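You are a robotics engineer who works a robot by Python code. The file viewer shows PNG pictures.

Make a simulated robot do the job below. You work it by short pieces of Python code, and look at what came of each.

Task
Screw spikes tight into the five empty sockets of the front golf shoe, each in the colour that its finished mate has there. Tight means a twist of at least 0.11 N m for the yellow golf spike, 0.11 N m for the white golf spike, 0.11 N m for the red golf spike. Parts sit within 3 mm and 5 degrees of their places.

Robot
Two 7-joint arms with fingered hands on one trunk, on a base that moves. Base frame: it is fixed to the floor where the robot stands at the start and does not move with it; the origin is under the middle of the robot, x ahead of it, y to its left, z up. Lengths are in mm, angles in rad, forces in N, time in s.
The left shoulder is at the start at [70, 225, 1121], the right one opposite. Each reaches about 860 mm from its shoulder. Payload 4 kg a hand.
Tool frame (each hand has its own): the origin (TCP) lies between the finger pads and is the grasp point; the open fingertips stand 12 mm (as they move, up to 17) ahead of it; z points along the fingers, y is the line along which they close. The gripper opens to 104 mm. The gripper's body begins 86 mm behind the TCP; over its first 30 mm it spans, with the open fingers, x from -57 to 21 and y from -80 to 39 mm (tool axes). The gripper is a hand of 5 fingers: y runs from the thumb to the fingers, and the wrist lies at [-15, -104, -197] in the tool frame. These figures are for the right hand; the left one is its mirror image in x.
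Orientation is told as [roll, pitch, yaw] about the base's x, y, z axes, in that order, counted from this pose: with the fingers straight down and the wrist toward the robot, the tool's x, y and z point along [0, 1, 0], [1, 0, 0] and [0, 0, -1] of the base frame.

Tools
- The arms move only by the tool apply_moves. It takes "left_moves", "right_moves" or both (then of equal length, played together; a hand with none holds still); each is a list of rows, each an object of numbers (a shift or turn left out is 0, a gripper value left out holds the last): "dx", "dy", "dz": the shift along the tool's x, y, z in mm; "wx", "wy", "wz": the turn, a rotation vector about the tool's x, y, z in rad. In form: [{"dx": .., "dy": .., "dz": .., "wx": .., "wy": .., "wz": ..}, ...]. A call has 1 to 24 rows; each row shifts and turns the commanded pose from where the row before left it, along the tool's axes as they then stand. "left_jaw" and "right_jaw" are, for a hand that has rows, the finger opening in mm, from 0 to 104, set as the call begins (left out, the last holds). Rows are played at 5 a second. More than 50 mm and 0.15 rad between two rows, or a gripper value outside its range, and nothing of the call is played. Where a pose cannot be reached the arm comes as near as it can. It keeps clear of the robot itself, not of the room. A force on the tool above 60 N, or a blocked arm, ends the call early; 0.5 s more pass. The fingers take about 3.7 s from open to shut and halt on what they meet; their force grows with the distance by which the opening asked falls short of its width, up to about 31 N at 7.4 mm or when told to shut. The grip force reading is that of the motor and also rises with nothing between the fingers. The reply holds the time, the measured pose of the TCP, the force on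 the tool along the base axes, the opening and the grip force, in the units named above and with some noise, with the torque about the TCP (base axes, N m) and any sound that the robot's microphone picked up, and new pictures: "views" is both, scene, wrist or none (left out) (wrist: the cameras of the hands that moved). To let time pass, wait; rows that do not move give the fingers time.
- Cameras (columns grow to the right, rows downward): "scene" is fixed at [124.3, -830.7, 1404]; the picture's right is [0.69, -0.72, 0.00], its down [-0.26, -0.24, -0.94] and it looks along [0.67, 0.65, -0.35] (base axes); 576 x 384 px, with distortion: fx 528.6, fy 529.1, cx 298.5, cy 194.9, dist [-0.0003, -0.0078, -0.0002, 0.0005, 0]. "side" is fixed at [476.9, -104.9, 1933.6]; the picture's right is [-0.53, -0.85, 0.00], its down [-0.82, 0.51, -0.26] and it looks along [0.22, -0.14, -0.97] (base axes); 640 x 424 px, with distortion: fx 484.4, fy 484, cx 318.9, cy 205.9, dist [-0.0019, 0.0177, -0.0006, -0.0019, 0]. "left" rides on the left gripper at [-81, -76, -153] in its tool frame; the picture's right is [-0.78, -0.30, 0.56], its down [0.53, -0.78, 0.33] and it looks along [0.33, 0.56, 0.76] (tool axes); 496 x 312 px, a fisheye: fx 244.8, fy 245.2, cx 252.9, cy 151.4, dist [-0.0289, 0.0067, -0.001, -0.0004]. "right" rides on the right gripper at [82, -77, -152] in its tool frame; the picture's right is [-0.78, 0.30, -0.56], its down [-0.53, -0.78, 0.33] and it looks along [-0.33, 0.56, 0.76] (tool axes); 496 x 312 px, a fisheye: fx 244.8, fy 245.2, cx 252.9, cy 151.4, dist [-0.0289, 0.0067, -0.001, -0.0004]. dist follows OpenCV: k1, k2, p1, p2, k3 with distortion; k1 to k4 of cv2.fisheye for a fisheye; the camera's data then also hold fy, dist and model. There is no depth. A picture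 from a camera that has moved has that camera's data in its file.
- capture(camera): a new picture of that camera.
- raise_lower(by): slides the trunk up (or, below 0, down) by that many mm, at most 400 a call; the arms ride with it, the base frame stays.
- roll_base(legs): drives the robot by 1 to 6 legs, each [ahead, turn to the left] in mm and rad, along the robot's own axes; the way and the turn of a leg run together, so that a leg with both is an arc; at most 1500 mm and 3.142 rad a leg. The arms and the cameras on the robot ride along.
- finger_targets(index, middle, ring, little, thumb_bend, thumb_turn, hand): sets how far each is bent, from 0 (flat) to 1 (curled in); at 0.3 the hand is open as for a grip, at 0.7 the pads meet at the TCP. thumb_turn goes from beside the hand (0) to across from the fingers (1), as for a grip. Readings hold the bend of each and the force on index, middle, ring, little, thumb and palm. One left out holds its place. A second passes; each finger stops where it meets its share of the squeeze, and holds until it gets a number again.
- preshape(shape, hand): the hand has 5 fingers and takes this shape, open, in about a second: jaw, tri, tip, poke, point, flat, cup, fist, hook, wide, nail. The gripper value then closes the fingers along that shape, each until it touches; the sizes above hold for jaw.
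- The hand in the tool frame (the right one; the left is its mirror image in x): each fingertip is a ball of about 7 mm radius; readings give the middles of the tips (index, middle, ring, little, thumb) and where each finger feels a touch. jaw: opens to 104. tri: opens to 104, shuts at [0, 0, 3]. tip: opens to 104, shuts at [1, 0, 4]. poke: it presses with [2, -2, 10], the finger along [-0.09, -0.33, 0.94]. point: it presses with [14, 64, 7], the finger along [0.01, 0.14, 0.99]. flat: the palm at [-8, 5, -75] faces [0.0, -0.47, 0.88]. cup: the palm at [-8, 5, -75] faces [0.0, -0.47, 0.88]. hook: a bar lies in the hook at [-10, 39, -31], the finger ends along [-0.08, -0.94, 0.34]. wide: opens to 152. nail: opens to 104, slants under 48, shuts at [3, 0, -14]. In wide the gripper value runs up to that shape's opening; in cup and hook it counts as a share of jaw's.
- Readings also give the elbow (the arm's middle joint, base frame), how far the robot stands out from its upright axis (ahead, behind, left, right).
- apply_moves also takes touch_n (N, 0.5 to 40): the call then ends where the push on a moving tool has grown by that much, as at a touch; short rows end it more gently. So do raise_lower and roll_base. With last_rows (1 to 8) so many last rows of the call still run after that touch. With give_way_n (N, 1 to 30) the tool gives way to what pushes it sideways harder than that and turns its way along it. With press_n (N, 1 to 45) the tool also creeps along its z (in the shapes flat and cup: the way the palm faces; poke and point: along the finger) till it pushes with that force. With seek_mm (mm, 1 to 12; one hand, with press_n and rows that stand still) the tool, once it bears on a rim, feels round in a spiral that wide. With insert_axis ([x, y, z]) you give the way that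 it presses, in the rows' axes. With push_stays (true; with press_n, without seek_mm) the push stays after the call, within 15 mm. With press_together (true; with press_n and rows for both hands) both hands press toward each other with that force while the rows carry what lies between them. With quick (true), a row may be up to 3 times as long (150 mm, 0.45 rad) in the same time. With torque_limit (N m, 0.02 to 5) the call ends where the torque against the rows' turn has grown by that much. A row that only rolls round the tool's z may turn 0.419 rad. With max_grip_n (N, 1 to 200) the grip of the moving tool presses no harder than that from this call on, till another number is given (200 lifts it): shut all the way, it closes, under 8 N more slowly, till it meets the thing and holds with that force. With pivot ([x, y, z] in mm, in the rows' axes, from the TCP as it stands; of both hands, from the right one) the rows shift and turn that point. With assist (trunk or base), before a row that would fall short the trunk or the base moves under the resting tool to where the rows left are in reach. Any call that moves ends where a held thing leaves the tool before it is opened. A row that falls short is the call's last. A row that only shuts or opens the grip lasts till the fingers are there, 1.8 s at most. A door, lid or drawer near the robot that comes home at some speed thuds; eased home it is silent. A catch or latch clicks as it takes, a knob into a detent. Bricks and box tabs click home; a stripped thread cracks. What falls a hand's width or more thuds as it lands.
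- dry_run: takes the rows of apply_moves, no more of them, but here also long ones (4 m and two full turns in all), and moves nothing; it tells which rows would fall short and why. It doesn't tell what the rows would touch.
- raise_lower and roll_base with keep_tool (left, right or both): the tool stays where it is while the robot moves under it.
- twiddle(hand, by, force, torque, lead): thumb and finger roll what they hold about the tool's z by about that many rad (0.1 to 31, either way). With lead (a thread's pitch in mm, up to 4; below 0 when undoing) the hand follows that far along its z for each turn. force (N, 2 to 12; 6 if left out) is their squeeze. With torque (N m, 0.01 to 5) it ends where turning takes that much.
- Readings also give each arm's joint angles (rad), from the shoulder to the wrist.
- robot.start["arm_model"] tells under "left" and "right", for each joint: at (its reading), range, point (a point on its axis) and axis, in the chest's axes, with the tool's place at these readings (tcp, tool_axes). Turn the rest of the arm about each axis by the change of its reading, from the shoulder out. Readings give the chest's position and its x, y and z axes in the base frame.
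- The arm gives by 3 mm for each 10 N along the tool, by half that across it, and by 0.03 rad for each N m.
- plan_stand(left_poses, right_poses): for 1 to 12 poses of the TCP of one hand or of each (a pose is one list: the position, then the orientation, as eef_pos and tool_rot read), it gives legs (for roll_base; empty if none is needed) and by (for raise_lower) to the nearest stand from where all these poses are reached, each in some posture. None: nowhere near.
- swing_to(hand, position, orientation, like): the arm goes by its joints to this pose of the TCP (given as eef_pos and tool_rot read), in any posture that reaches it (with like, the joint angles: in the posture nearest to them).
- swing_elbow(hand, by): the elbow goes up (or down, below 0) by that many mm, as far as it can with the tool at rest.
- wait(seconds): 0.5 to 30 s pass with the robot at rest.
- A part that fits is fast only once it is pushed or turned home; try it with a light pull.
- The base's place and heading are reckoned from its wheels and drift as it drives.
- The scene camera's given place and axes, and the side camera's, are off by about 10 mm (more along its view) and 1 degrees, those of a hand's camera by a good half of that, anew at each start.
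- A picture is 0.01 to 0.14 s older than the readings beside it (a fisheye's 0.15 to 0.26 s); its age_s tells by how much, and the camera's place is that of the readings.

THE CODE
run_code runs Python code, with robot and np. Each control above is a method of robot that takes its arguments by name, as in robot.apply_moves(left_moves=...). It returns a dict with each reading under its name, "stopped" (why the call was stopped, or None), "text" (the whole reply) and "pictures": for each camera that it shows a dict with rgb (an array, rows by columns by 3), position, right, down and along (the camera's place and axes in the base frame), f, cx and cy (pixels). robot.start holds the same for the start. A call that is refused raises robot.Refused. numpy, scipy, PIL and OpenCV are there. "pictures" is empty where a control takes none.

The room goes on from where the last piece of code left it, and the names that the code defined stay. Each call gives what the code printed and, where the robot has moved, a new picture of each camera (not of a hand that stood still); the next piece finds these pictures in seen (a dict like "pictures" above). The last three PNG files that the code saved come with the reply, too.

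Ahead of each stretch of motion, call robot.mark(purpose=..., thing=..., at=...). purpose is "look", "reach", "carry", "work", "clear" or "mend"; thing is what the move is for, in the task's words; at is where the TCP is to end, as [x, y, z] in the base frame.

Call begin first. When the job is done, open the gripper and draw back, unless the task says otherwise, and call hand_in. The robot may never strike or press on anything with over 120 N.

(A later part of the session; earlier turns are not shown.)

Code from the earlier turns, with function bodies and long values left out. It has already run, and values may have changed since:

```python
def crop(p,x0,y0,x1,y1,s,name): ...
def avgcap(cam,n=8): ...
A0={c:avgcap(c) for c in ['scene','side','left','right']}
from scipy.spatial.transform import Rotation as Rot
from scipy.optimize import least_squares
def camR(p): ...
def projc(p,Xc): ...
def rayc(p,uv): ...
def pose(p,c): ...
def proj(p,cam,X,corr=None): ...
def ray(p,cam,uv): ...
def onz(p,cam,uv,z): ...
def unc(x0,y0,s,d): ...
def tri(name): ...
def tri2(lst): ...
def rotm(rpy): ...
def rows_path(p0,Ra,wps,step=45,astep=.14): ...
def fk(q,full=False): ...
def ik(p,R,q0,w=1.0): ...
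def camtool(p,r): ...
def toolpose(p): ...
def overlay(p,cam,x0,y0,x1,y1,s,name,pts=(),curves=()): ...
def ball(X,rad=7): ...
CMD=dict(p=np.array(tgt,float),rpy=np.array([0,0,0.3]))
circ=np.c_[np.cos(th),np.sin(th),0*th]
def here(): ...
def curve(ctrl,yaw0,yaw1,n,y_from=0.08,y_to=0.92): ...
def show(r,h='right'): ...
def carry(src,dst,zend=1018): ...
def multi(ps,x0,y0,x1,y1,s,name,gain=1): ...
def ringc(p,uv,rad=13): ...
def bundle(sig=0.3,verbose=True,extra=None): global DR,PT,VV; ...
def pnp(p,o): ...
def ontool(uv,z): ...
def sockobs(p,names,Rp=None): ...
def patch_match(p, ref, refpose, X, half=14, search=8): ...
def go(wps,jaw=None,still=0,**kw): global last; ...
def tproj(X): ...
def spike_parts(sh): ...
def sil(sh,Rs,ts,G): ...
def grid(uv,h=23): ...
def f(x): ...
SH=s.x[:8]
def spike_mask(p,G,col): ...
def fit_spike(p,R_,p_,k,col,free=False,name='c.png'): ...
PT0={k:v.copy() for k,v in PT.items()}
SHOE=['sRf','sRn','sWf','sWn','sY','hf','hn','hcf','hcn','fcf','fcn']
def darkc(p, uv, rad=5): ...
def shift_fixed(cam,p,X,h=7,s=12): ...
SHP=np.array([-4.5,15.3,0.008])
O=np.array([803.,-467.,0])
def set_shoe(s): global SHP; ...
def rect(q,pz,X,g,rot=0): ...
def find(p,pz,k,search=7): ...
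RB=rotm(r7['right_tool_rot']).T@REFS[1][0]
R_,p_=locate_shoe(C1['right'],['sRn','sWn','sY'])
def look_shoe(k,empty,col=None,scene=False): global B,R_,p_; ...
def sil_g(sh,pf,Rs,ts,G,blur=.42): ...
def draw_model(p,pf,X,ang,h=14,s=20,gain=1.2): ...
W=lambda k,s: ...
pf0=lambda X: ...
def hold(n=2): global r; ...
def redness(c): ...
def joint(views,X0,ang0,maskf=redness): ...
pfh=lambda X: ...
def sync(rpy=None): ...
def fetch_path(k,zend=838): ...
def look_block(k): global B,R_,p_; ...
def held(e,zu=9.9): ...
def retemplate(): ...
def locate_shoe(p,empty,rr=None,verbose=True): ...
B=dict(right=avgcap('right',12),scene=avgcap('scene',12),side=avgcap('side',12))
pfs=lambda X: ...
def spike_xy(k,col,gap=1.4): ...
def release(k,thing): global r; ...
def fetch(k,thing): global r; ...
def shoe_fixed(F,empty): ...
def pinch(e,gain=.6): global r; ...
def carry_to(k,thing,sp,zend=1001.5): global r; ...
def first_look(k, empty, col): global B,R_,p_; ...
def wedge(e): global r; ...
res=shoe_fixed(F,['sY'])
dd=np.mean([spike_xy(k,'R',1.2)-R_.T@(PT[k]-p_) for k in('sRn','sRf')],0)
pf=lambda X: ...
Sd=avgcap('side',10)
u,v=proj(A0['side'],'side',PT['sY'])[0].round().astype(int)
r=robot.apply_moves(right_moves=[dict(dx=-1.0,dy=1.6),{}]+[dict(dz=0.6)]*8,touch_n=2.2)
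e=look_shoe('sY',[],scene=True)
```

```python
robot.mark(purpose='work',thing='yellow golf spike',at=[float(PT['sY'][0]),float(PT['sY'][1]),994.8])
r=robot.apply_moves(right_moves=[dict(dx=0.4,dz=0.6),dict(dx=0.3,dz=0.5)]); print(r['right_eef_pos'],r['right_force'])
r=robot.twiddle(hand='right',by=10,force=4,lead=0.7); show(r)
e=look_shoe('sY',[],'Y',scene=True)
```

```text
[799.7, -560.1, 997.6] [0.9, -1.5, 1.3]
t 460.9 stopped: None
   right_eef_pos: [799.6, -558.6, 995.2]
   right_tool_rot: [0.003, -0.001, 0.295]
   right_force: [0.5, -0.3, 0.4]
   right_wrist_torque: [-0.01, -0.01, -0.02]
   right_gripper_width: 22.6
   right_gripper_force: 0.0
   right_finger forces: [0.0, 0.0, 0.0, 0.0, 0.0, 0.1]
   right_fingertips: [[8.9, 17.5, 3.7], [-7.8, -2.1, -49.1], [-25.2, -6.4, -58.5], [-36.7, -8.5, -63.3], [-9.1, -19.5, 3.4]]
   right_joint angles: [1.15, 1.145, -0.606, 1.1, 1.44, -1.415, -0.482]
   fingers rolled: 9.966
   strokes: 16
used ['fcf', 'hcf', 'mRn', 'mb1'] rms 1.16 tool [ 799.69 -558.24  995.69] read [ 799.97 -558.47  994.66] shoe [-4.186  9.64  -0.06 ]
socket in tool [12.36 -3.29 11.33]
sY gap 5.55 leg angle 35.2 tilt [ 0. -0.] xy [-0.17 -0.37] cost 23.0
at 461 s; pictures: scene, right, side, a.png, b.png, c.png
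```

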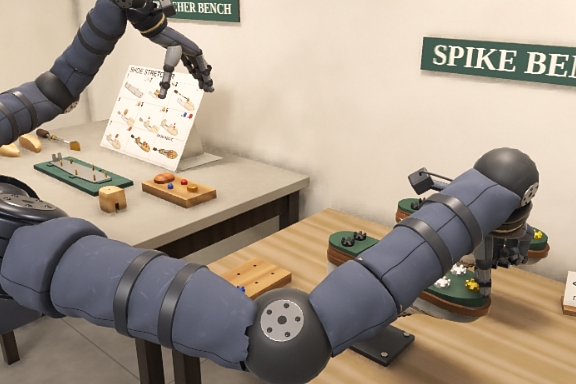

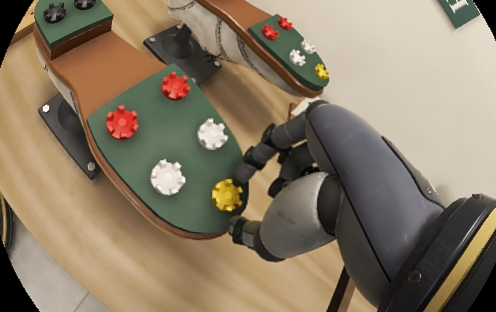

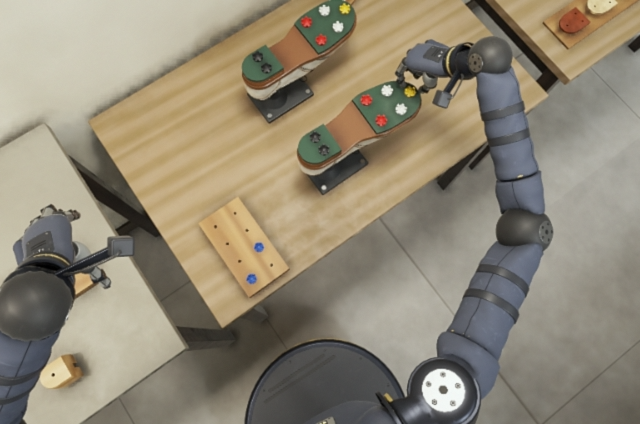

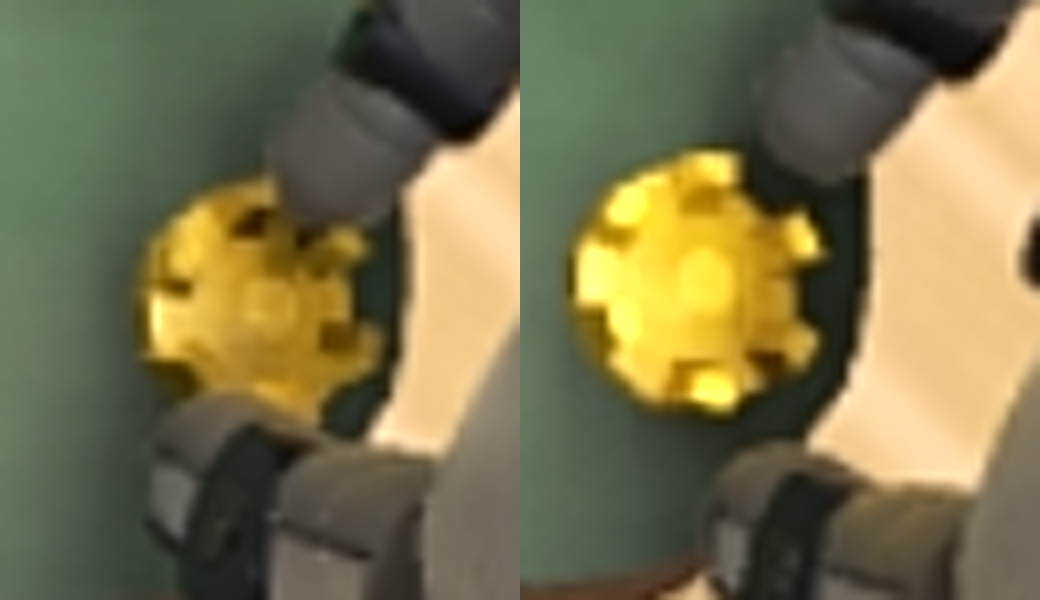

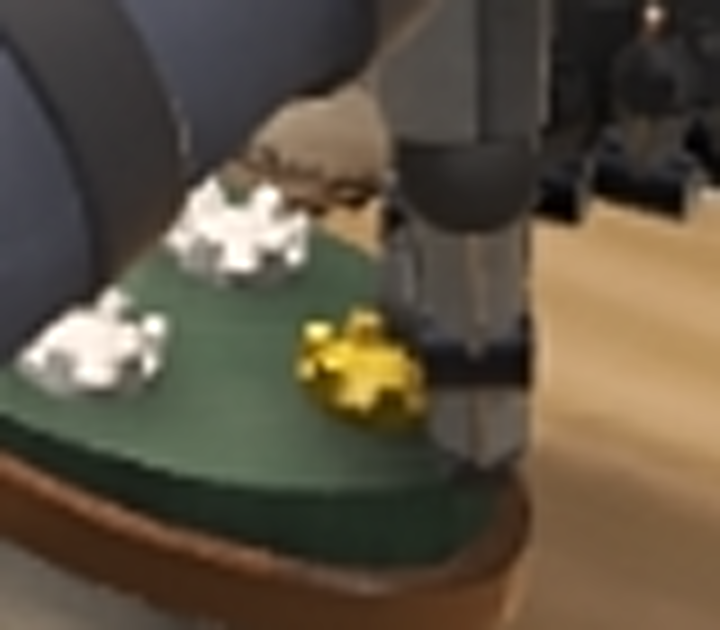

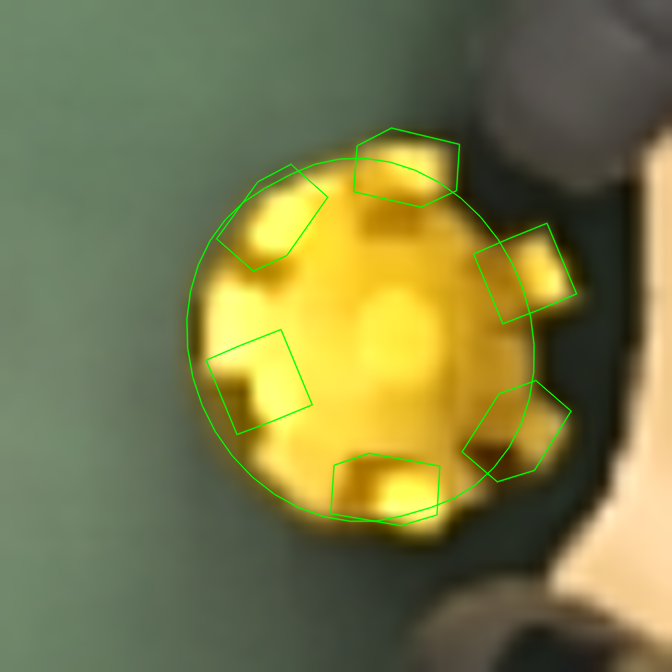

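```python
show(r)
print(r['text'])
from PIL import Image
for c in ('right','side','scene'):
    p=robot.capture(camera=c)
    pp=p['pictures'][c] if 'pictures' in p else p
    Image.fromarray(pp['rgb']).resize((pp['rgb'].shape[1]*2,pp['rgb'].shape[0]*2),Image.LANCZOS).save(f'/tmp/{c}.png')
```

```text
t 460.9 stopped: None
   right_eef_pos: [799.6, -558.6, 995.2]
   right_tool_rot: [0.003, -0.001, 0.295]
   right_force: [0.5, -0.3, 0.4]
   right_wrist_torque: [-0.01, -0.01, -0.02]
   right_gripper_width: 22.6
   right_gripper_force: 0.0
   right_finger forces: [0.0, 0.0, 0.0, 0.0, 0.0, 0.1]
   right_fingertips: [[8.9, 17.5, 3.7], [-7.8, -2.1, -49.1], [-25.2, -6.4, -58.5], [-36.7, -8.5, -63.3], [-9.1, -19.5, 3.4]]
   right_joint angles: [1.15, 1.145, -0.606, 1.1, 1.44, -1.415, -0.482]
   fingers rolled: 9.966
   strokes: 16
clock: 460.9
left_eef_pos: [769.1, 113.6, 1193.2]
left_tool_rot: [-0.001, 0.0, -0.003]
left_force: [0.0, -0.3, 0.2]
left_wrist_torque: [0.0, 0.02, 0.02]
left_gripper_width: 103.8
left_gripper_force: 0.0
left_shape: jaw
left_bend: [0.3, 0.3, 0.3, 0.3, 0.3, 0.97]
left_finger forces: [0.0, 0.1, 0.0, 0.0, 0.1, 0.0]
left_fingertips: [[-5.8, 57.7, 2.3], [11.0, 58.3, 3.7], [27.9, 59.9, -0.2], [42.9, 57.1, -19.5], [-0.1, -59.7, 2.5]]
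left_joint angles: [1.731, 0.435, -0.895, 1.623, 1.112, -2.005, 0.932]
left_elbow: [590.4, 348.4, 1182.7]
right_eef_pos: [799.6, -558.6, 995.2]
right_tool_rot: [0.003, -0.001, 0.295]
right_force: [0.5, -0.3, 0.4]
right_wrist_torque: [-0.01, -0.01, -0.02]
right_gripper_width: 22.6
right_gripper_force: 0.0
right_shape: tip
right_bend: [0.61, 0.94, 0.96, 0.97, 0.64, 1.0]
right_finger forces: [0.0, 0.0, 0.0, 0.0, 0.0, 0.1]
right_fingertips: [[8.9, 17.5, 3.7], [-7.8, -2.1, -49.1], [-25.2, -6.4, -58.5], [-36.7, -8.5, -63.3], [-9.1, -19.5, 3.4]]
right_joint angles: [1.15, 1.145, -0.606, 1.1, 1.44, -1.415, -0.482]
right_elbow: [428.4, -523.2, 1077.8]
trunk travel left (down, up): [-616.0, 324.0]
robot x, y, heading: [219.2, -1.7, -0.007]
stands out: [628.0, 270.0, 429.0, 654.0]
chest position: [221.3, -0.1, 1119.1]
chest axes: [[1.0, -0.0038, -0.0002], [0.0038, 1.0, 0.0002], [0.0002, -0.0002, 1.0]]
fingers rolled: 9.966
strokes: 16
at 461 s; pictures: right.png, side.png, scene.png
```

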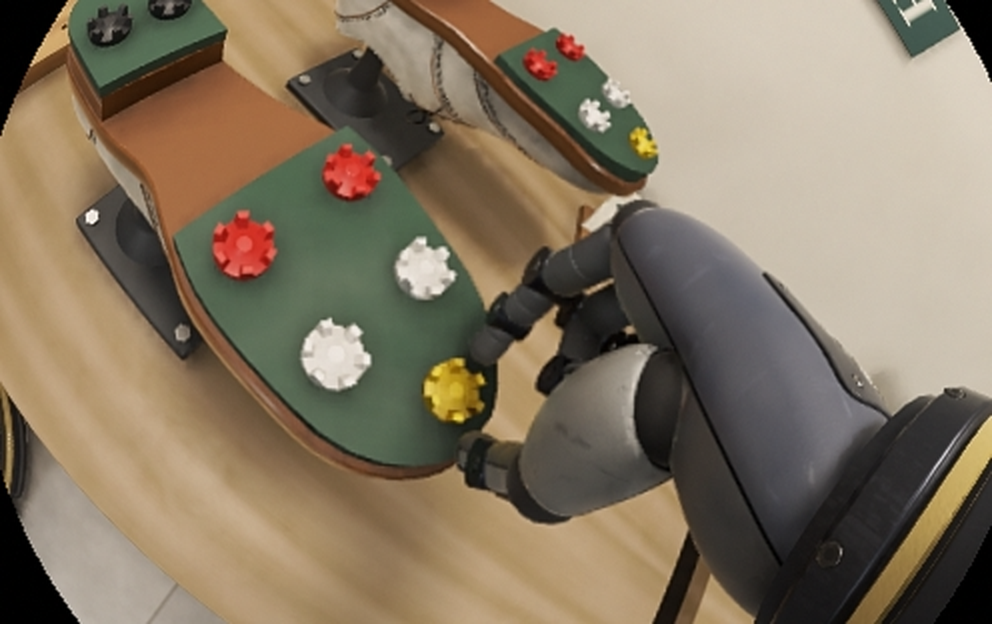

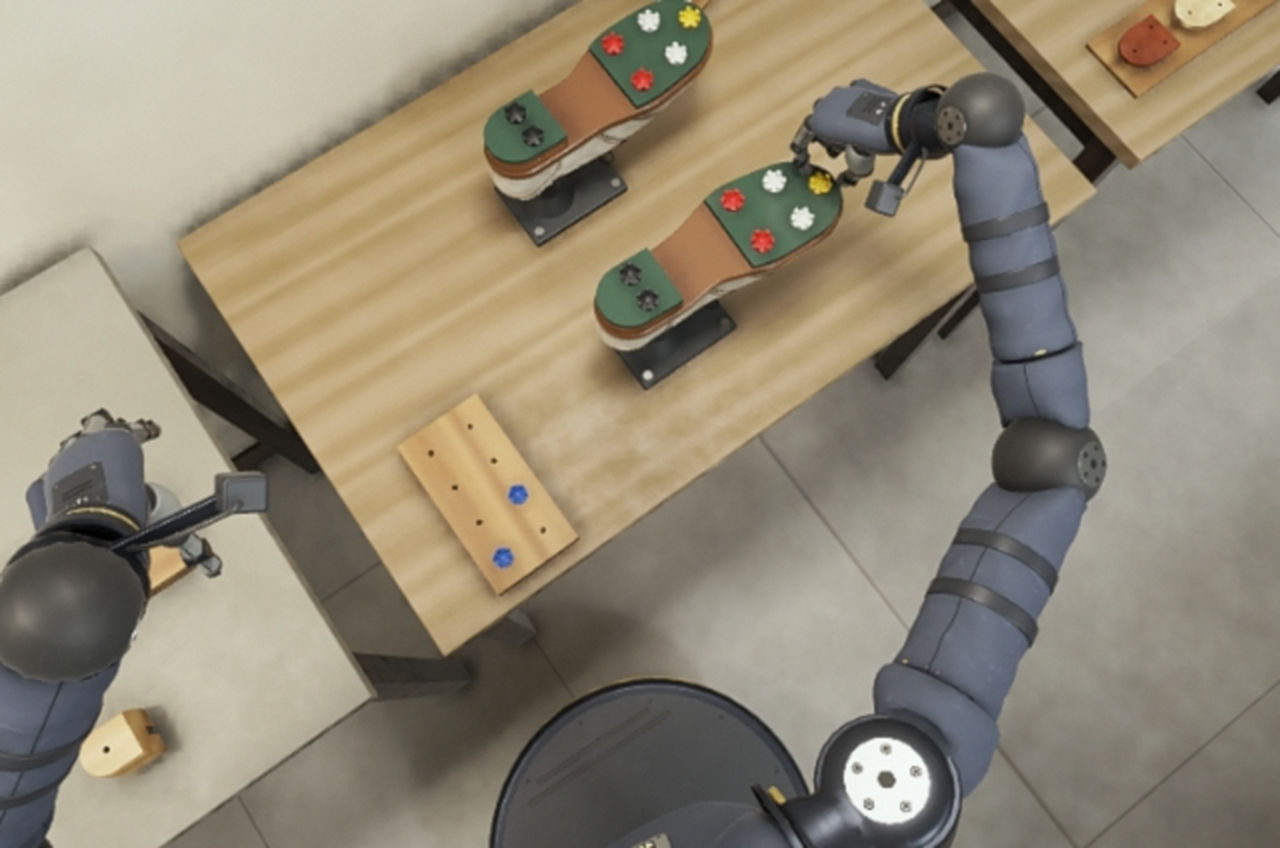

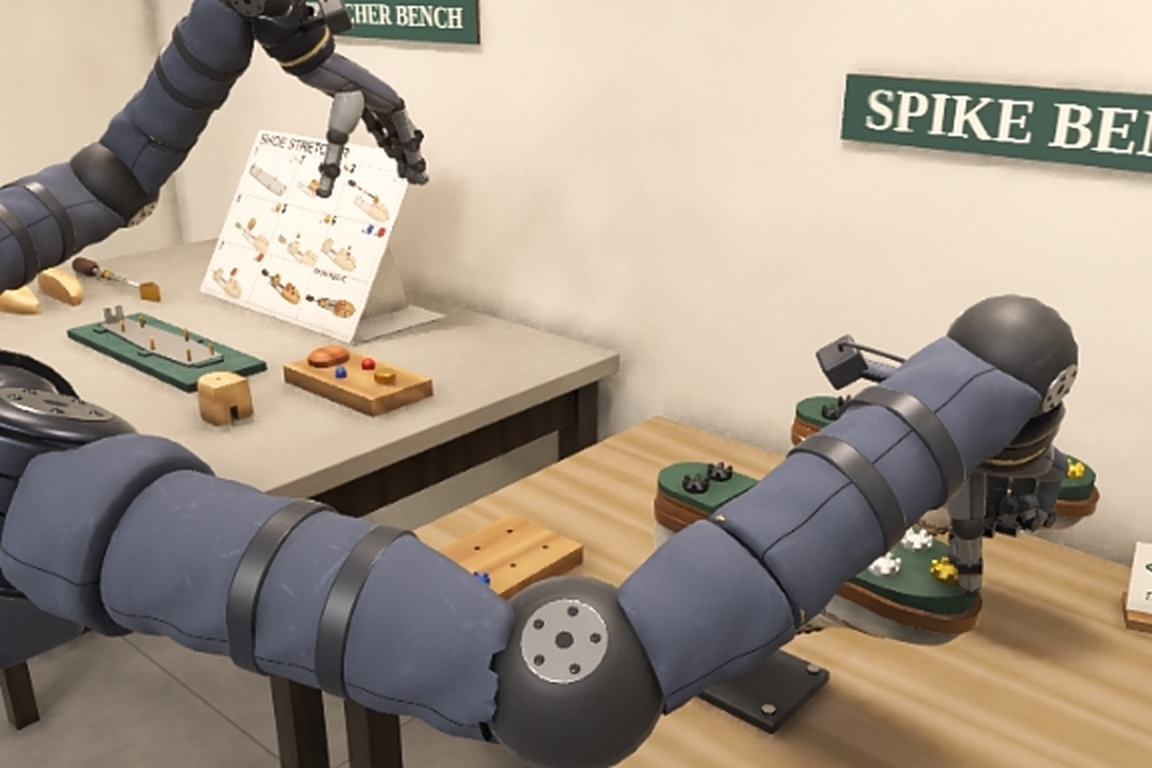

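```python
print(SH, O, SHP)
F={c:avgcap(c) for c in('scene','side')}
try: shoe_fixed(F,[])
except Exception as ex: print('err',ex)
print({k:v.round(1) for k,v in PT.items()})
print({k:v.round(1) for k,v in PT0.items() if k in SHOE})
crop(F['scene'],425,250,500,320,12,'b.png')
B={'right':avgcap('right',6)}
crop(B['right'],190,150,290,260,8,'a.png')
```

```text
[10.97767853  3.84444737  6.5        10.01322372  8.33415277  4.69978258  2.95660389 10.03617535] [ 803. -467.    0.] [-4.18626495  9.63985456 -0.06021405]
side 4 [-3.869  8.437 -0.052] res 0.39 ref [0. 0.]
numpy/_core/fromnumeric.py:3860: RuntimeWarning: Mean of empty slice.
  return _methods._mean(a, axis=axis, dtype=dtype,
numpy/_core/_methods.py:144: RuntimeWarning: invalid value encountered in scalar divide
  ret = ret.dtype.type(ret / rcount)
scene 2 [nan nan nan] res nan ref nan
{'B1': array([657.5, -56.7, 828.7]), 'B2': array([ 710.8, -106.8,  828.7]), 'H': array([ 810.1, -100. ,  824.4]), 'R1': array([707.3, -53.3, 828.7]), 'R2': array([ 760.4, -103.4,  828.7]), 'W1': array([807. , -46.3, 828.7]), 'W2': array([ 661.2, -110.5,  828.8]), 'Y': array([757.2, -49.8, 828.7]), 'b1': array([ 755.1, -310.2,  818.3]), 'b2': array([ 762.1, -425.6,  818.4]), 'c1': array([834.3, -17.1, 824.4]), 'c2': array([ 842.3, -125.9,  824.4]), 'c3': array([ 633.2, -140.1,  824.3]), 'c4': array([624.8, -32.3, 824.3]), 'fcf': array([ 845.3, -435.8,  984.3]), 'fcn': array([ 753.8, -436.5,  984.2]), 'hcf': array([ 832.9, -353.1,  983.3]), 'hcn': array([ 763.5, -353.1,  981.7]), 'hf': array([ 815. , -321.6,  987.6]), 'hn': array([ 781.1, -321.5,  987.7]), 'mRf': array([1057.3, -452.2,  988.4]), 'mRn': array([1002.4, -455.7,  988.1]), 'mWf': array([1061. , -501.9,  989.8]), 'mWn': array([1010. , -505.1,  989.2]), 'mY': array([1040.6, -543.3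,  989.3]), 'mb1': array([ 984. , -296.3,  818.3]), 'mb2': array([ 991.2, -411.6,  818.3]), 'mhf': array([1039. , -316.9,  988.5]), 'mhn': array([1004.9, -318.6,  988.7]), 'sRf': array([ 826.9, -457.7,  984.4]), 'sRn': array([ 771.1, -457.8,  984.4]), 'sWf': array([ 821.9, -507.7,  984.4]), 'sWn': array([ 770. , -507.9,  984.4]), 'sY': array([ 792.9, -547.3,  984.4])}
{'fcf': array([ 848.1, -442.6,  984.3]), 'fcn': array([ 756.8, -448.9,  984.2]), 'hcf': array([ 830.8, -360.9,  983.3]), 'hcn': array([ 761.5, -365. ,  981.7]), 'hf': array([ 811. , -330.5,  987.6]), 'hn': array([ 777.1, -332.4,  987.7]), 'sRf': array([ 831.1, -465.6,  984.4]), 'sRn': array([ 775.4, -469.1,  984.4]), 'sWf': array([ 829. , -515.9,  984.4]), 'sWn': array([ 777.2, -519.2,  984.4]), 'sY': array([ 802.6, -557.2,  984.4])}
at 461 s; pictures: b.png, a.png
```

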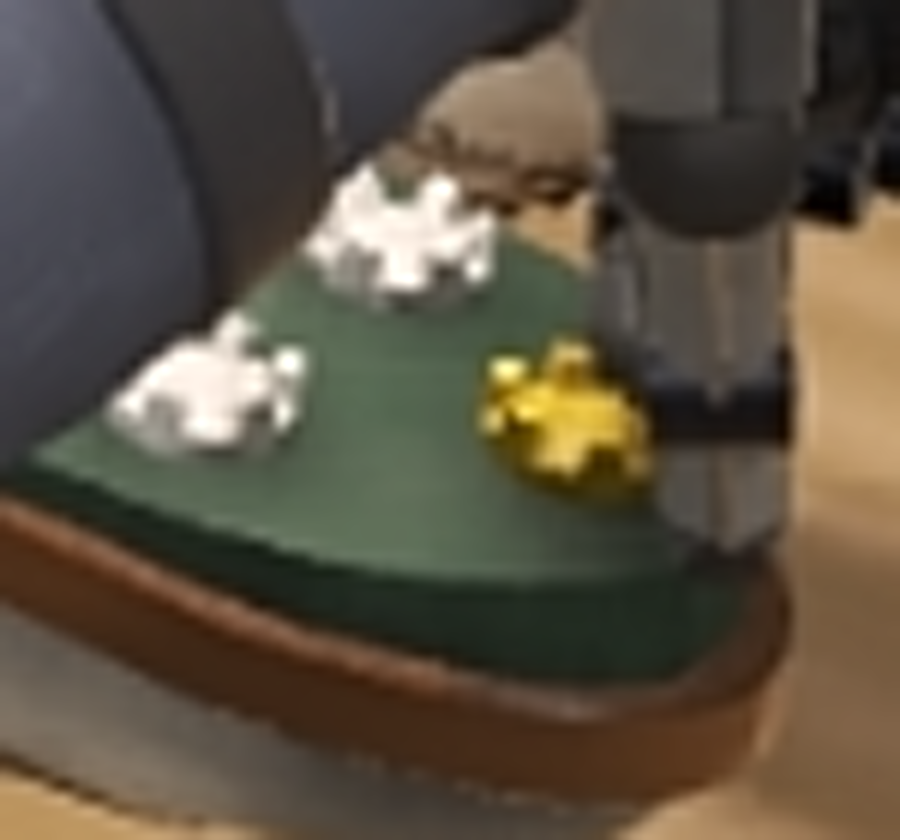

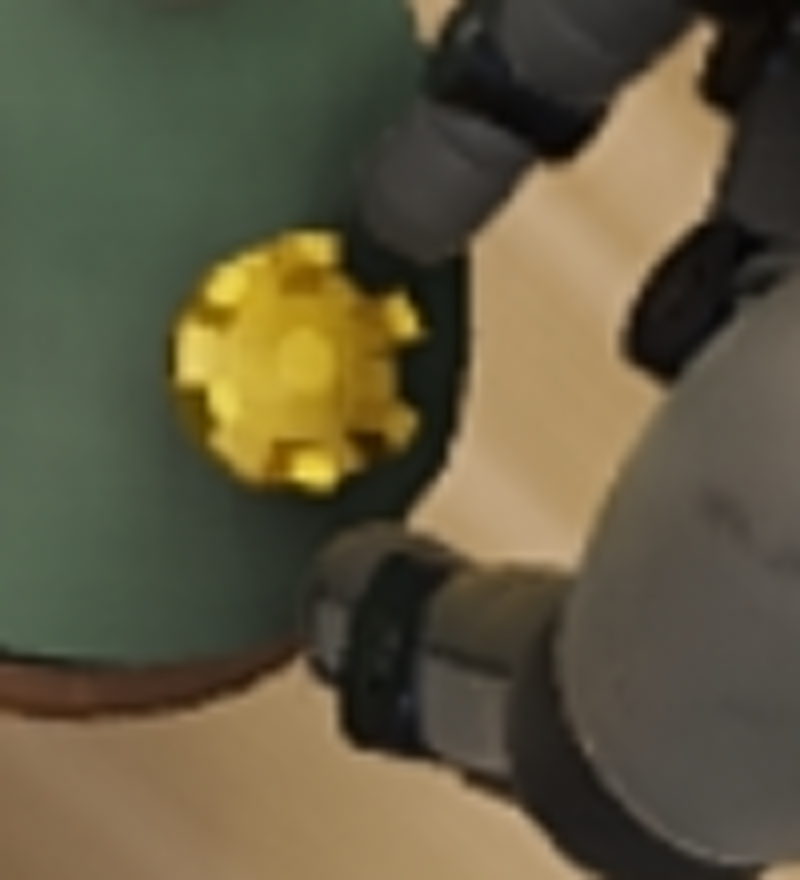

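```python
set_shoe([-3.87,8.44,-0.052])
COL=dict(sRf='R',sRn='R',sWf='W',sWn='W',sY='Y')
def fitxy(p,R_,p_,k,gap=1.2,rad=21):
    col=COL[k];G=grid(tproj((PT[k]+[0,0,5]-p_)@R_)[0],rad);m=spike_mask(p,G,col)
    if col=='Y':
        c=p['rgbf'][G[:,1],G[:,0]];m=np.clip(((c[:,0]-c[:,2])/(c[:,0]+c[:,2]+20)-.27)/.2,0,1)
    mdl=lambda x:(R_.T@Rot.from_rotvec([0,0,x[2]]).as_matrix(),R_.T@(PT[k]+[x[0],x[1],gap]-p_))
    s=min((least_squares(lambda x:sil(SH,*mdl(x),G)-m,[0,0,a],x_scale=[1,1,.1],max_nfev=15) for a in(0.05,.4,.75)),key=lambda s:s.cost)
    return PT[k]+[s.x[0],s.x[1],0],np.degrees(s.x[2]),s.cost
def by_spikes(ks=('sRf','sRn','sWf','sWn'),cap=True):
    global B,R_,p_
    if cap: B={'right':avgcap('right',6)}
    p=B['right'];R_=rotm(r['right_tool_rot'])@RB;p_=(np.array(r['right_eef_pos'])+toolpose(p)[1])/2+[0.2,0.7,-0.3]
    o={k:fitxy(p,R_,p_,k) for k in ks}
    def f(s):
        set_shoe(s);return np.concatenate([(PT[k]-o[k][0])[:2] for k in o])
    s=least_squares(f,SHP.copy(),x_scale=[1,1,.01]);set_shoe(s.x)
    print('shoe',SHP.round(3),'res',s.fun.round(2),{k:(round((v[1]-np.degrees(SHP[2]))%60,1),round(v[2],1)) for k,v in o.items()})
    y=fitxy(p,R_,p_,'sY');e=R_.T@(PT['sY']-p_)
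    cam=p_+R_@np.array([82,-77,-152.]);v=(PT['sY']-cam);v=v[:2]/-v[2]
    d=(y[0]-PT['sY'])[:2];g=d@v/(v@v)
    print('yellow socket',PT['sY'].round(1),'in tool',e.round(2),'extra gap %.2f'%g,'cross',(d-g*v).round(2),'legs %.1f'%((y[1]-np.degrees(SHP[2]))%60),'cost %.1f'%y[2])
    return e
e=by_spikes()
```

```text
shoe [-4.244  7.672 -0.051] res [ 0.5   0.57 -0.1   0.11 -0.07 -0.23 -0.33 -0.45] {'sRf': (np.float64(7.3), np.float64(17.8)), 'sRn': (np.float64(58.9), np.float64(12.7)), 'sWf': (np.float64(1.8), np.float64(14.7)), 'sWn': (np.float64(8.9), np.float64(12.6))}
yellow socket [ 793.7 -549.3  984.4] in tool [10.51 -3.31 10.28] extra gap 1.27 cross [0.02 0.05] legs 43.8 cost 24.2
at 461 s; pictures: none, as the robot has not moved
```

```python
robot.mark(purpose='mend',thing='yellow golf spike',at=[float(PT['sY'][0]),float(PT['sY'][1]),995.2])
r=robot.apply_moves(right_moves=[dict(dx=1,dy=-.6),dict(dx=2.5,dy=-1.2),dict(dx=3,dy=-1),dict(dx=2.5,dy=-.5),dict(dx=1.5),{},{}],right_jaw=31)
show(r)
e=by_spikes()
crop(B['right'],190,150,290,260,8,'a.png')
```

```text
t 462.6 stopped: None
   right_eef_pos: [793.4, -548.9, 995.9]
   right_tool_rot: [0.005, -0.003, 0.295]
   right_force: [0.6, -0.8, 1.1]
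   right_mean force: [-0.08, 0.52, 0.31]
   right_wrist_torque: [-0.02, 0.0, 0.0]
   right_gripper_width: 29.5
   right_gripper_force: 0.0
   right_finger forces: [0.1, 0.0, 0.0, 0.0, 0.5, 0.0]
   right_fingertips: [[1.2, 22.9, 4.1], [-9.1, -4.4, -46.3], [-25.3, -6.9, -55.1], [-35.8, -9.5, -62.8], [0.5, -22.4, 2.6]]
   right_touch: [-, -, -, -, [4.4, -27.3, 11.8]]
   right_joint angles: [1.11, 1.176, -0.597, 1.171, 1.459, -1.403, -0.436]
shoe [-3.582  7.651 -0.049] res [ 0.32  0.41  0.07 -0.04 -0.46 -0.07  0.07 -0.3 ] {'sRf': (np.float64(6.6), np.float64(15.5)), 'sRn': (np.float64(58.7), np.float64(10.9)), 'sWf': (np.float64(1.7), np.float64(18.1)), 'sWn': (np.float64(8.9), np.float64(14.0))}
yellow socket [ 794.6 -549.4  984.4] in tool [-0.84  0.56 10.56] extra gap 0.64 cross [-0.02 -0.04] legs 41.5 cost 14.6
at 463 s; pictures: scene, right, side, a.png
```

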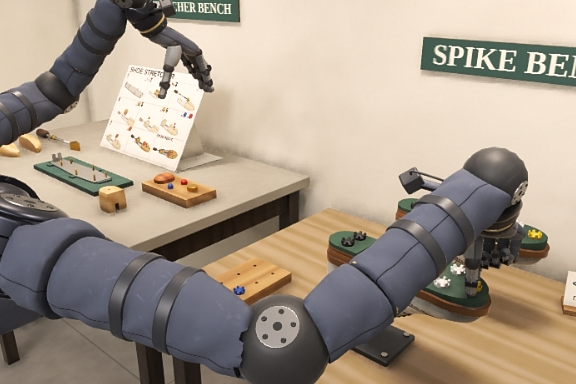

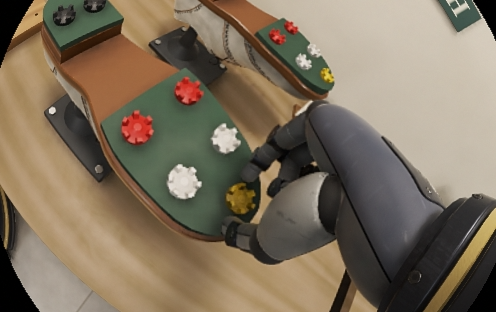

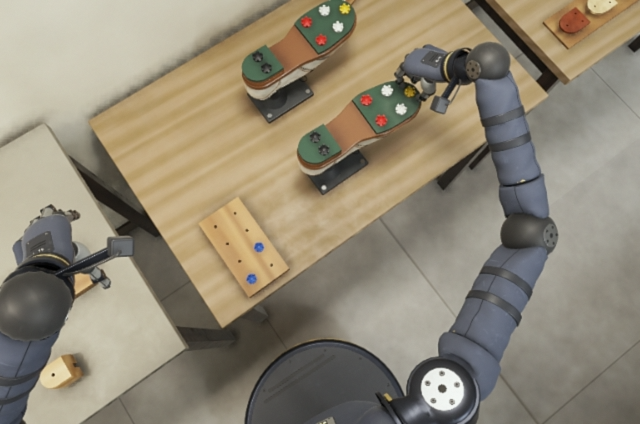

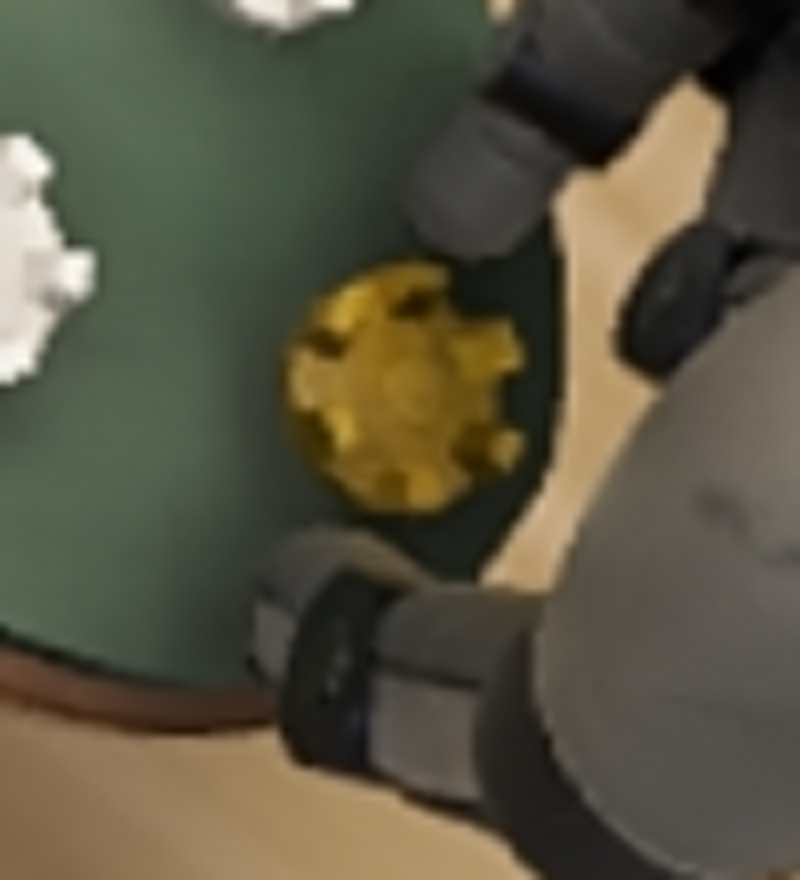

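```python
robot.mark(purpose='mend',thing='front golf shoe',at=[802.6,-557.2,995.7])
r=robot.apply_moves(right_moves=[dict(dx=-.6,dy=.4),{},{},{}],right_jaw=0,max_grip_n=10);show(r)
if r['right_gripper_width']>14 and min(r['right_finger forces'][0],r['right_finger forces'][4])>3:
    d=R_.T@(PT0['sY']-PT['sY']);print(d)
    w=np.array([.06,.11,.15,.18,.18,.15,.11,.06])
    r=robot.apply_moves(right_moves=[dict(dx=float(d[0]*a),dy=float(d[1]*a)) for a in w]+[{}]*2);show(r)
e=by_spikes()
crop(B['right'],190,150,290,260,8,'a.png')
```

```text
t 464.4 stopped: None
   right_eef_pos: [794.9, -550.0, 995.3]
   right_tool_rot: [0.007, -0.003, 0.299]
   right_force: [0.6, 1.5, -0.1]
   right_mean force: [0.12, 1.55, 0.24]
   right_wrist_torque: [0.03, -0.03, 0.02]
   right_gripper_width: 17.2
   right_gripper_force: 10.0
   right_finger forces: [10.4, 0.0, 0.1, 0.0, 8.6, 0.1]
   right_fingertips: [[0.5, 15.3, 3.8], [-8.8, -3.9, -55.6], [-24.4, -6.5, -64.5], [-35.9, -6.5, -69.2], [0.7, -17.3, 3.2]]
   right_touch: [[-0.1, 10.7, 3.8], -, -, -, [1.5, -10.1, 2.8]]
   right_joint angles: [1.114, 1.173, -0.597, 1.166, 1.457, -1.403, -0.442]
[-9.76874899  5.34827038 -0.0228833 ]
t 467.3 stopped: None
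   right_eef_pos: [803.9, -559.3, 994.8]
   right_tool_rot: [0.007, -0.003, 0.298]
   right_force: [0.3, 1.4, 0.4]
   right_mean force: [-0.57, 1.19, 0.25]
   right_wrist_torque: [0.02, 0.02, 0.0]
   right_gripper_width: 16.2
   right_gripper_force: 10.3
   right_finger forces: [9.6, 0.0, 0.0, 0.0, 9.2, 0.0]
   right_fingertips: [[0.5, 15.3, 3.8], [-9.4, -2.5, -58.1], [-25.3, -3.6, -65.0], [-36.9, -5.4, -70.1], [-0.9, -17.2, 2.8]]
   right_touch: [[0.2, 10.2, 4.2], -, -, -, [0.2, -12.1, 2.7]]
   right_joint angles: [1.157, 1.134, -0.604, 1.087, 1.431, -1.417, -0.485]
shoe [ 1.146 -1.926 -0.009] res [ 0.43  0.39  0.28 -0.37 -0.69  0.25 -0.01 -0.27] {'sRf': (np.float64(6.8), np.float64(38.0)), 'sRn': (np.float64(58.3), np.float64(49.5)), 'sWf': (np.float64(5.4), np.float64(13.4)), 'sWn': (np.float64(8.9), np.float64(5.4))}
yellow socket [ 802.9 -559.1  984.4] in tool [-0.51 -0.73  9.98] extra gap 0.95 cross [0.18 0.31] legs 39.3 cost 43.5
at 467 s; pictures: scene, right, side, a.png
```

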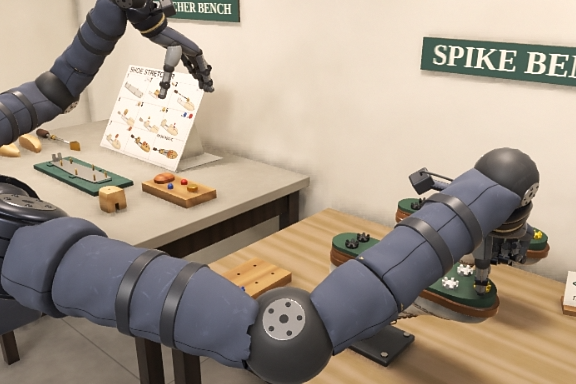

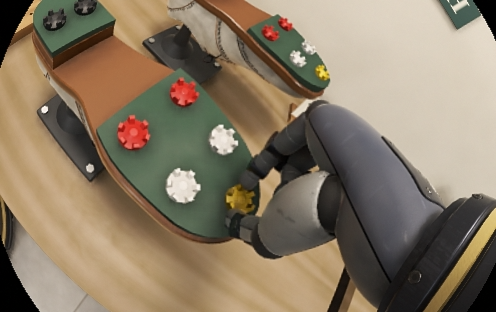

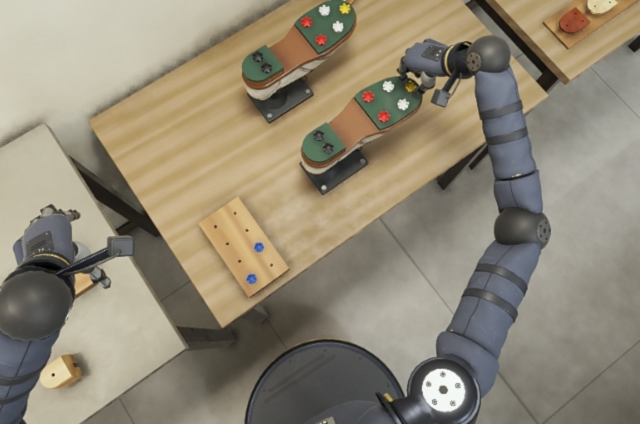

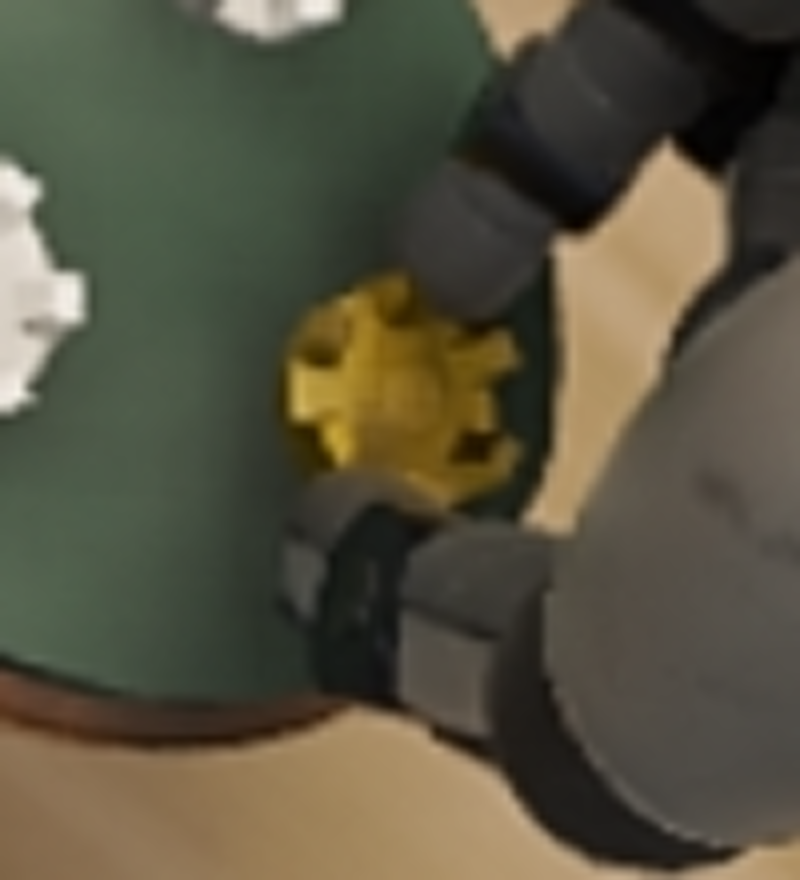

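```python
robot.mark(purpose='work',thing='yellow golf spike',at=[803.5,-559.2,994.8])
r=robot.twiddle(hand='right',by=2.5,force=4);show(r)
e=by_spikes()
crop(B['right'],190,150,290,260,8,'a.png')
```

```text
t 478.1 stopped: None
   right_eef_pos: [805.0, -558.4, 996.3]
   right_tool_rot: [0.007, -0.003, 0.298]
   right_force: [0.4, -0.8, 0.4]
   right_wrist_torque: [0.02, -0.02, 0.0]
   right_gripper_width: 22.0
   right_gripper_force: 0.2
   right_finger forces: [0.0, 0.0, 0.0, 0.0, 0.1, 0.0]
   right_fingertips: [[6.7, 18.2, 4.3], [-9.0, -3.1, -51.4], [-25.5, -4.6, -58.8], [-36.5, -7.2, -64.4], [-7.6, -18.8, 3.2]]
   right_joint angles: [1.159, 1.134, -0.604, 1.087, 1.429, -1.419, -0.485]
   fingers rolled: 2.496
   strokes: 5
shoe [ 0.182 -1.567 -0.008] res [ 0.34  0.47 -0.05  0.19 -0.23 -0.2  -0.06 -0.46] {'sRf': (np.float64(6.4), np.float64(15.7)), 'sRn': (np.float64(59.7), np.float64(10.0)), 'sWf': (np.float64(1.7), np.float64(21.0)), 'sWn': (np.float64(8.4), np.float64(13.8))}
yellow socket [ 802.  -558.7  984.4] in tool [-0.23 -1.93 10.94] extra gap -0.06 cross [0.23 0.4 ] legs 11.5 cost 15.8
at 478 s; pictures: scene, right, side, a.png
```

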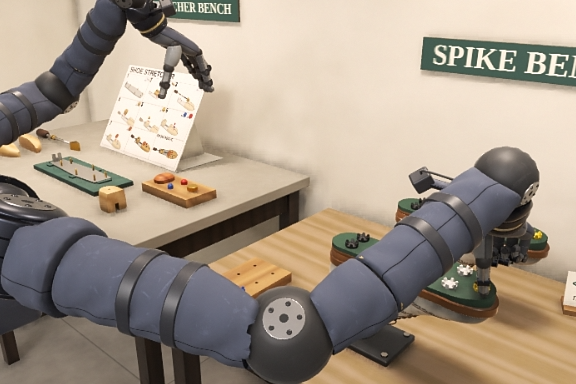

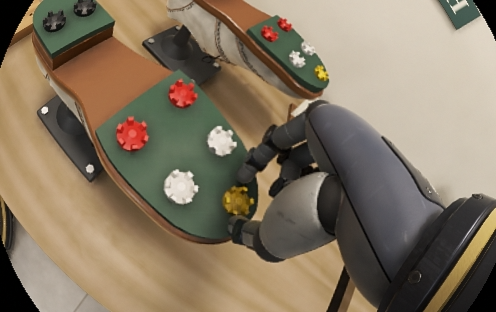

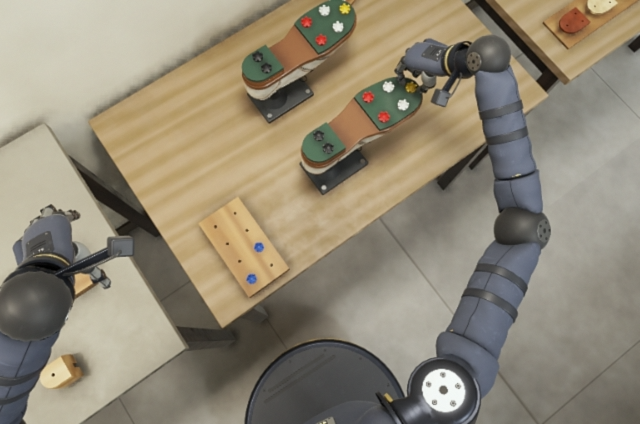

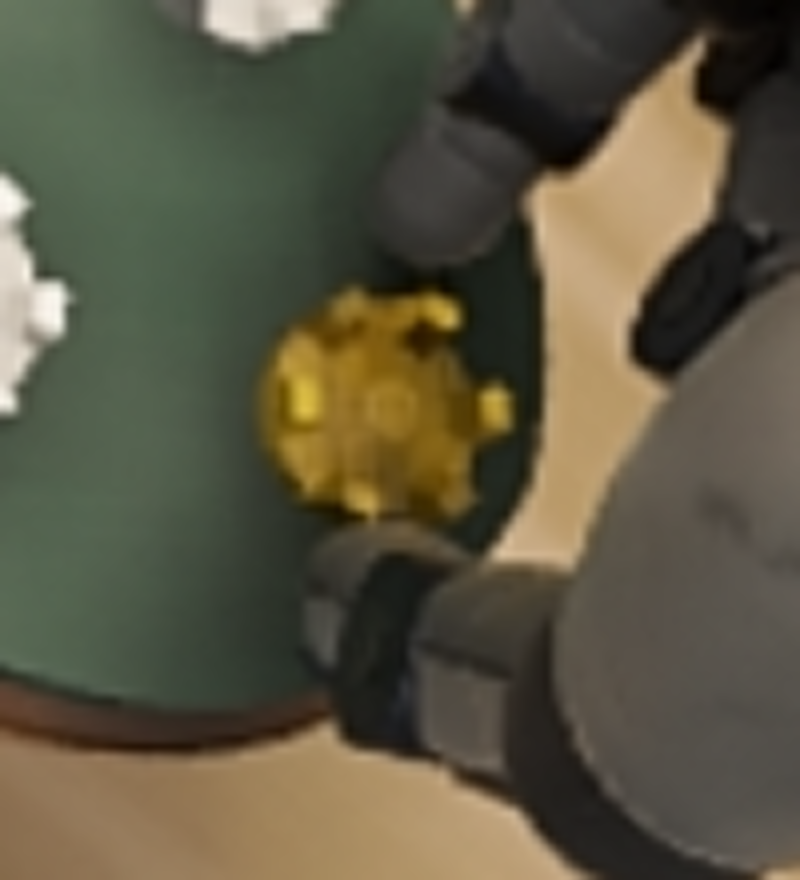

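```python
r=robot.apply_moves(right_moves=[dict(dy=-1.2,dz=.8)])
r=robot.twiddle(hand='right',by=1.8,force=4);show(r)
e=by_spikes()
crop(B['right'],190,150,290,260,8,'a.png')
```

```text
t 493.3 stopped: None
   right_eef_pos: [803.1, -559.2, 994.9]
   right_tool_rot: [0.005, -0.003, 0.298]
   right_force: [0.2, -0.2, 0.3]
   right_mean force: [0.48, 0.0, 0.19]
   right_wrist_torque: [-0.01, 0.01, 0.0]
   right_gripper_width: 20.7
   right_gripper_force: 0.0
   right_finger forces: [0.0, 0.1, 0.0, 0.0, 0.1, 0.0]
   right_fingertips: [[7.9, 19.0, 4.9], [-7.5, -2.8, -48.8], [-25.7, -7.0, -56.4], [-37.0, -6.7, -62.6], [-6.8, -20.9, 2.3]]
   right_joint angles: [1.154, 1.138, -0.602, 1.091, 1.433, -1.417, -0.483]
   fingers rolled: 1.815
   strokes: 6
shoe [-0.043 -1.729 -0.012] res [ 0.36  0.47 -0.04  0.17 -0.26 -0.17 -0.07 -0.47] {'sRf': (np.float64(6.5), np.float64(16.1)), 'sRn': (np.float64(59.0), np.float64(10.3)), 'sWf': (np.float64(1.7), np.float64(15.2)), 'sWn': (np.float64(7.8), np.float64(11.6))}
yellow socket [ 801.5 -558.9  984.4] in tool [ 0.28 -1.37 10.65] extra gap -0.37 cross [0.22 0.39] legs 9.8 cost 14.5
at 493 s; pictures: scene, side, a.png
```

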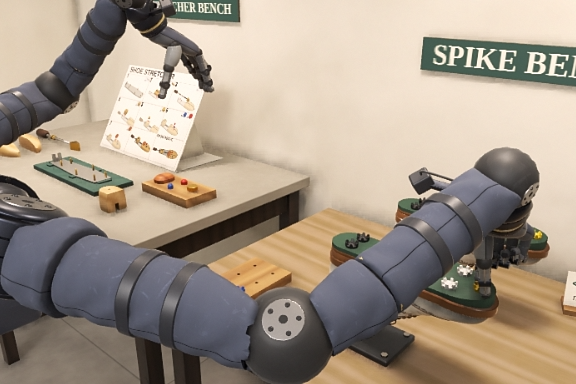

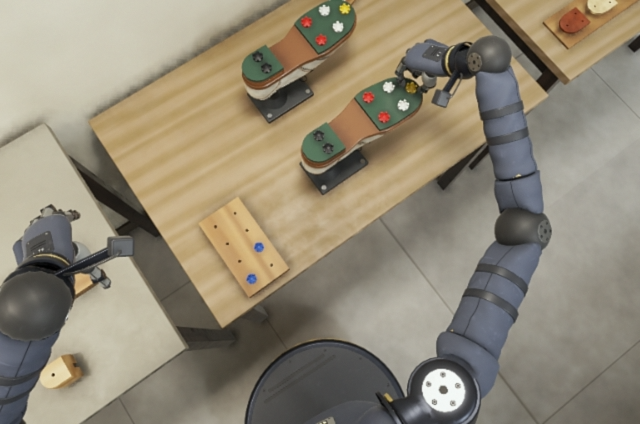

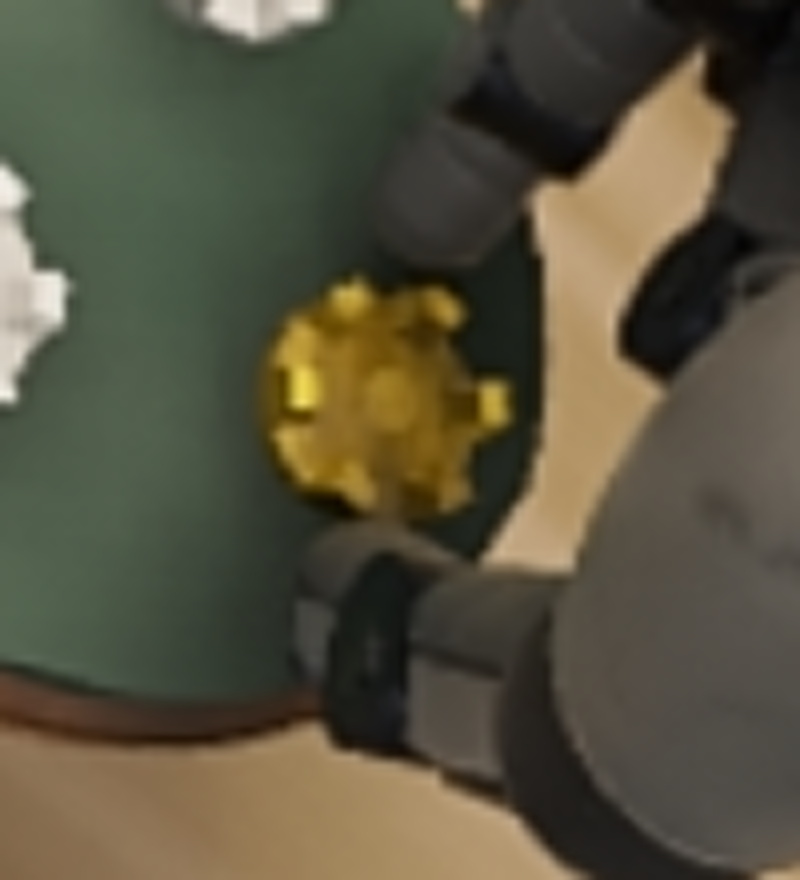

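```python
for rows in ([dict(wz=-.1)]*4,[dict(wz=.1)]*14):
    q=robot.dry_run(right_moves=rows);print(q['text'])
print([j['range'] for j in robot.start['arm_model']['right']['joints']] if 'joints' in robot.start['arm_model']['right'] else robot.start['arm_model']['right'])
```

```text
every row is in reach
right fingertips at the last pose, as now bent (base frame): [[814.0, -541.0, 990.0], [805.0, -567.0, 1043.0], [813.0, -582.0, 1051.0], [820.0, -592.0, 1057.0], [790.0, -575.0, 992.0]]
every row is in reach
right fingertips at the last pose, as now bent (base frame): [[817.0, -574.0, 990.0], [794.0, -560.0, 1043.0], [777.0, -564.0, 1051.0], [766.0, -568.0, 1057.0], [789.0, -543.0, 992.0]]
{'at': [-0.04608, 2.24554, 0.69743, 1.70152, 2.06019, -1.40551, 0.53128], 'range': [[-1.15192, 2.96706], [-0.40143, 2.56563], [-2.56563, 2.56563], [0.03491, 2.51327], [-2.86234, 2.86234], [-2.00713, 2.00713], [-3.00197, 3.00197]], 'point': [[69.8, -154.9, 0.1], [69.8, -224.9, 0.1], [72.6, -302.2, 61.9], [95.0, -474.6, 215.4], [174.9, -439.4, 266.7], [338.9, -334.1, 346.9], [372.0, -334.1, 303.0]], 'axis': [[0.0, -1.0, 0.0001], [-0.9989, 0.0, 0.0459], [0.0287, -0.7808, 0.6241], [-0.6142, 0.4789, 0.6273], [0.7782, 0.4996, 0.3805], [0.4045, -0.8622, 0.3049], [0.6019, 0.0, -0.7985]], 'slides': [False, False, False, False, False, False, False], 'tcp': [443.4, -319.1, 149.7], 'tool_axes': [[0.0, 1.0, 0.0001], [1.0, 0.0, 0.0002], [0.0002, 0.0001, -1.0]]}
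at 493 s; pictures: scene, side
```

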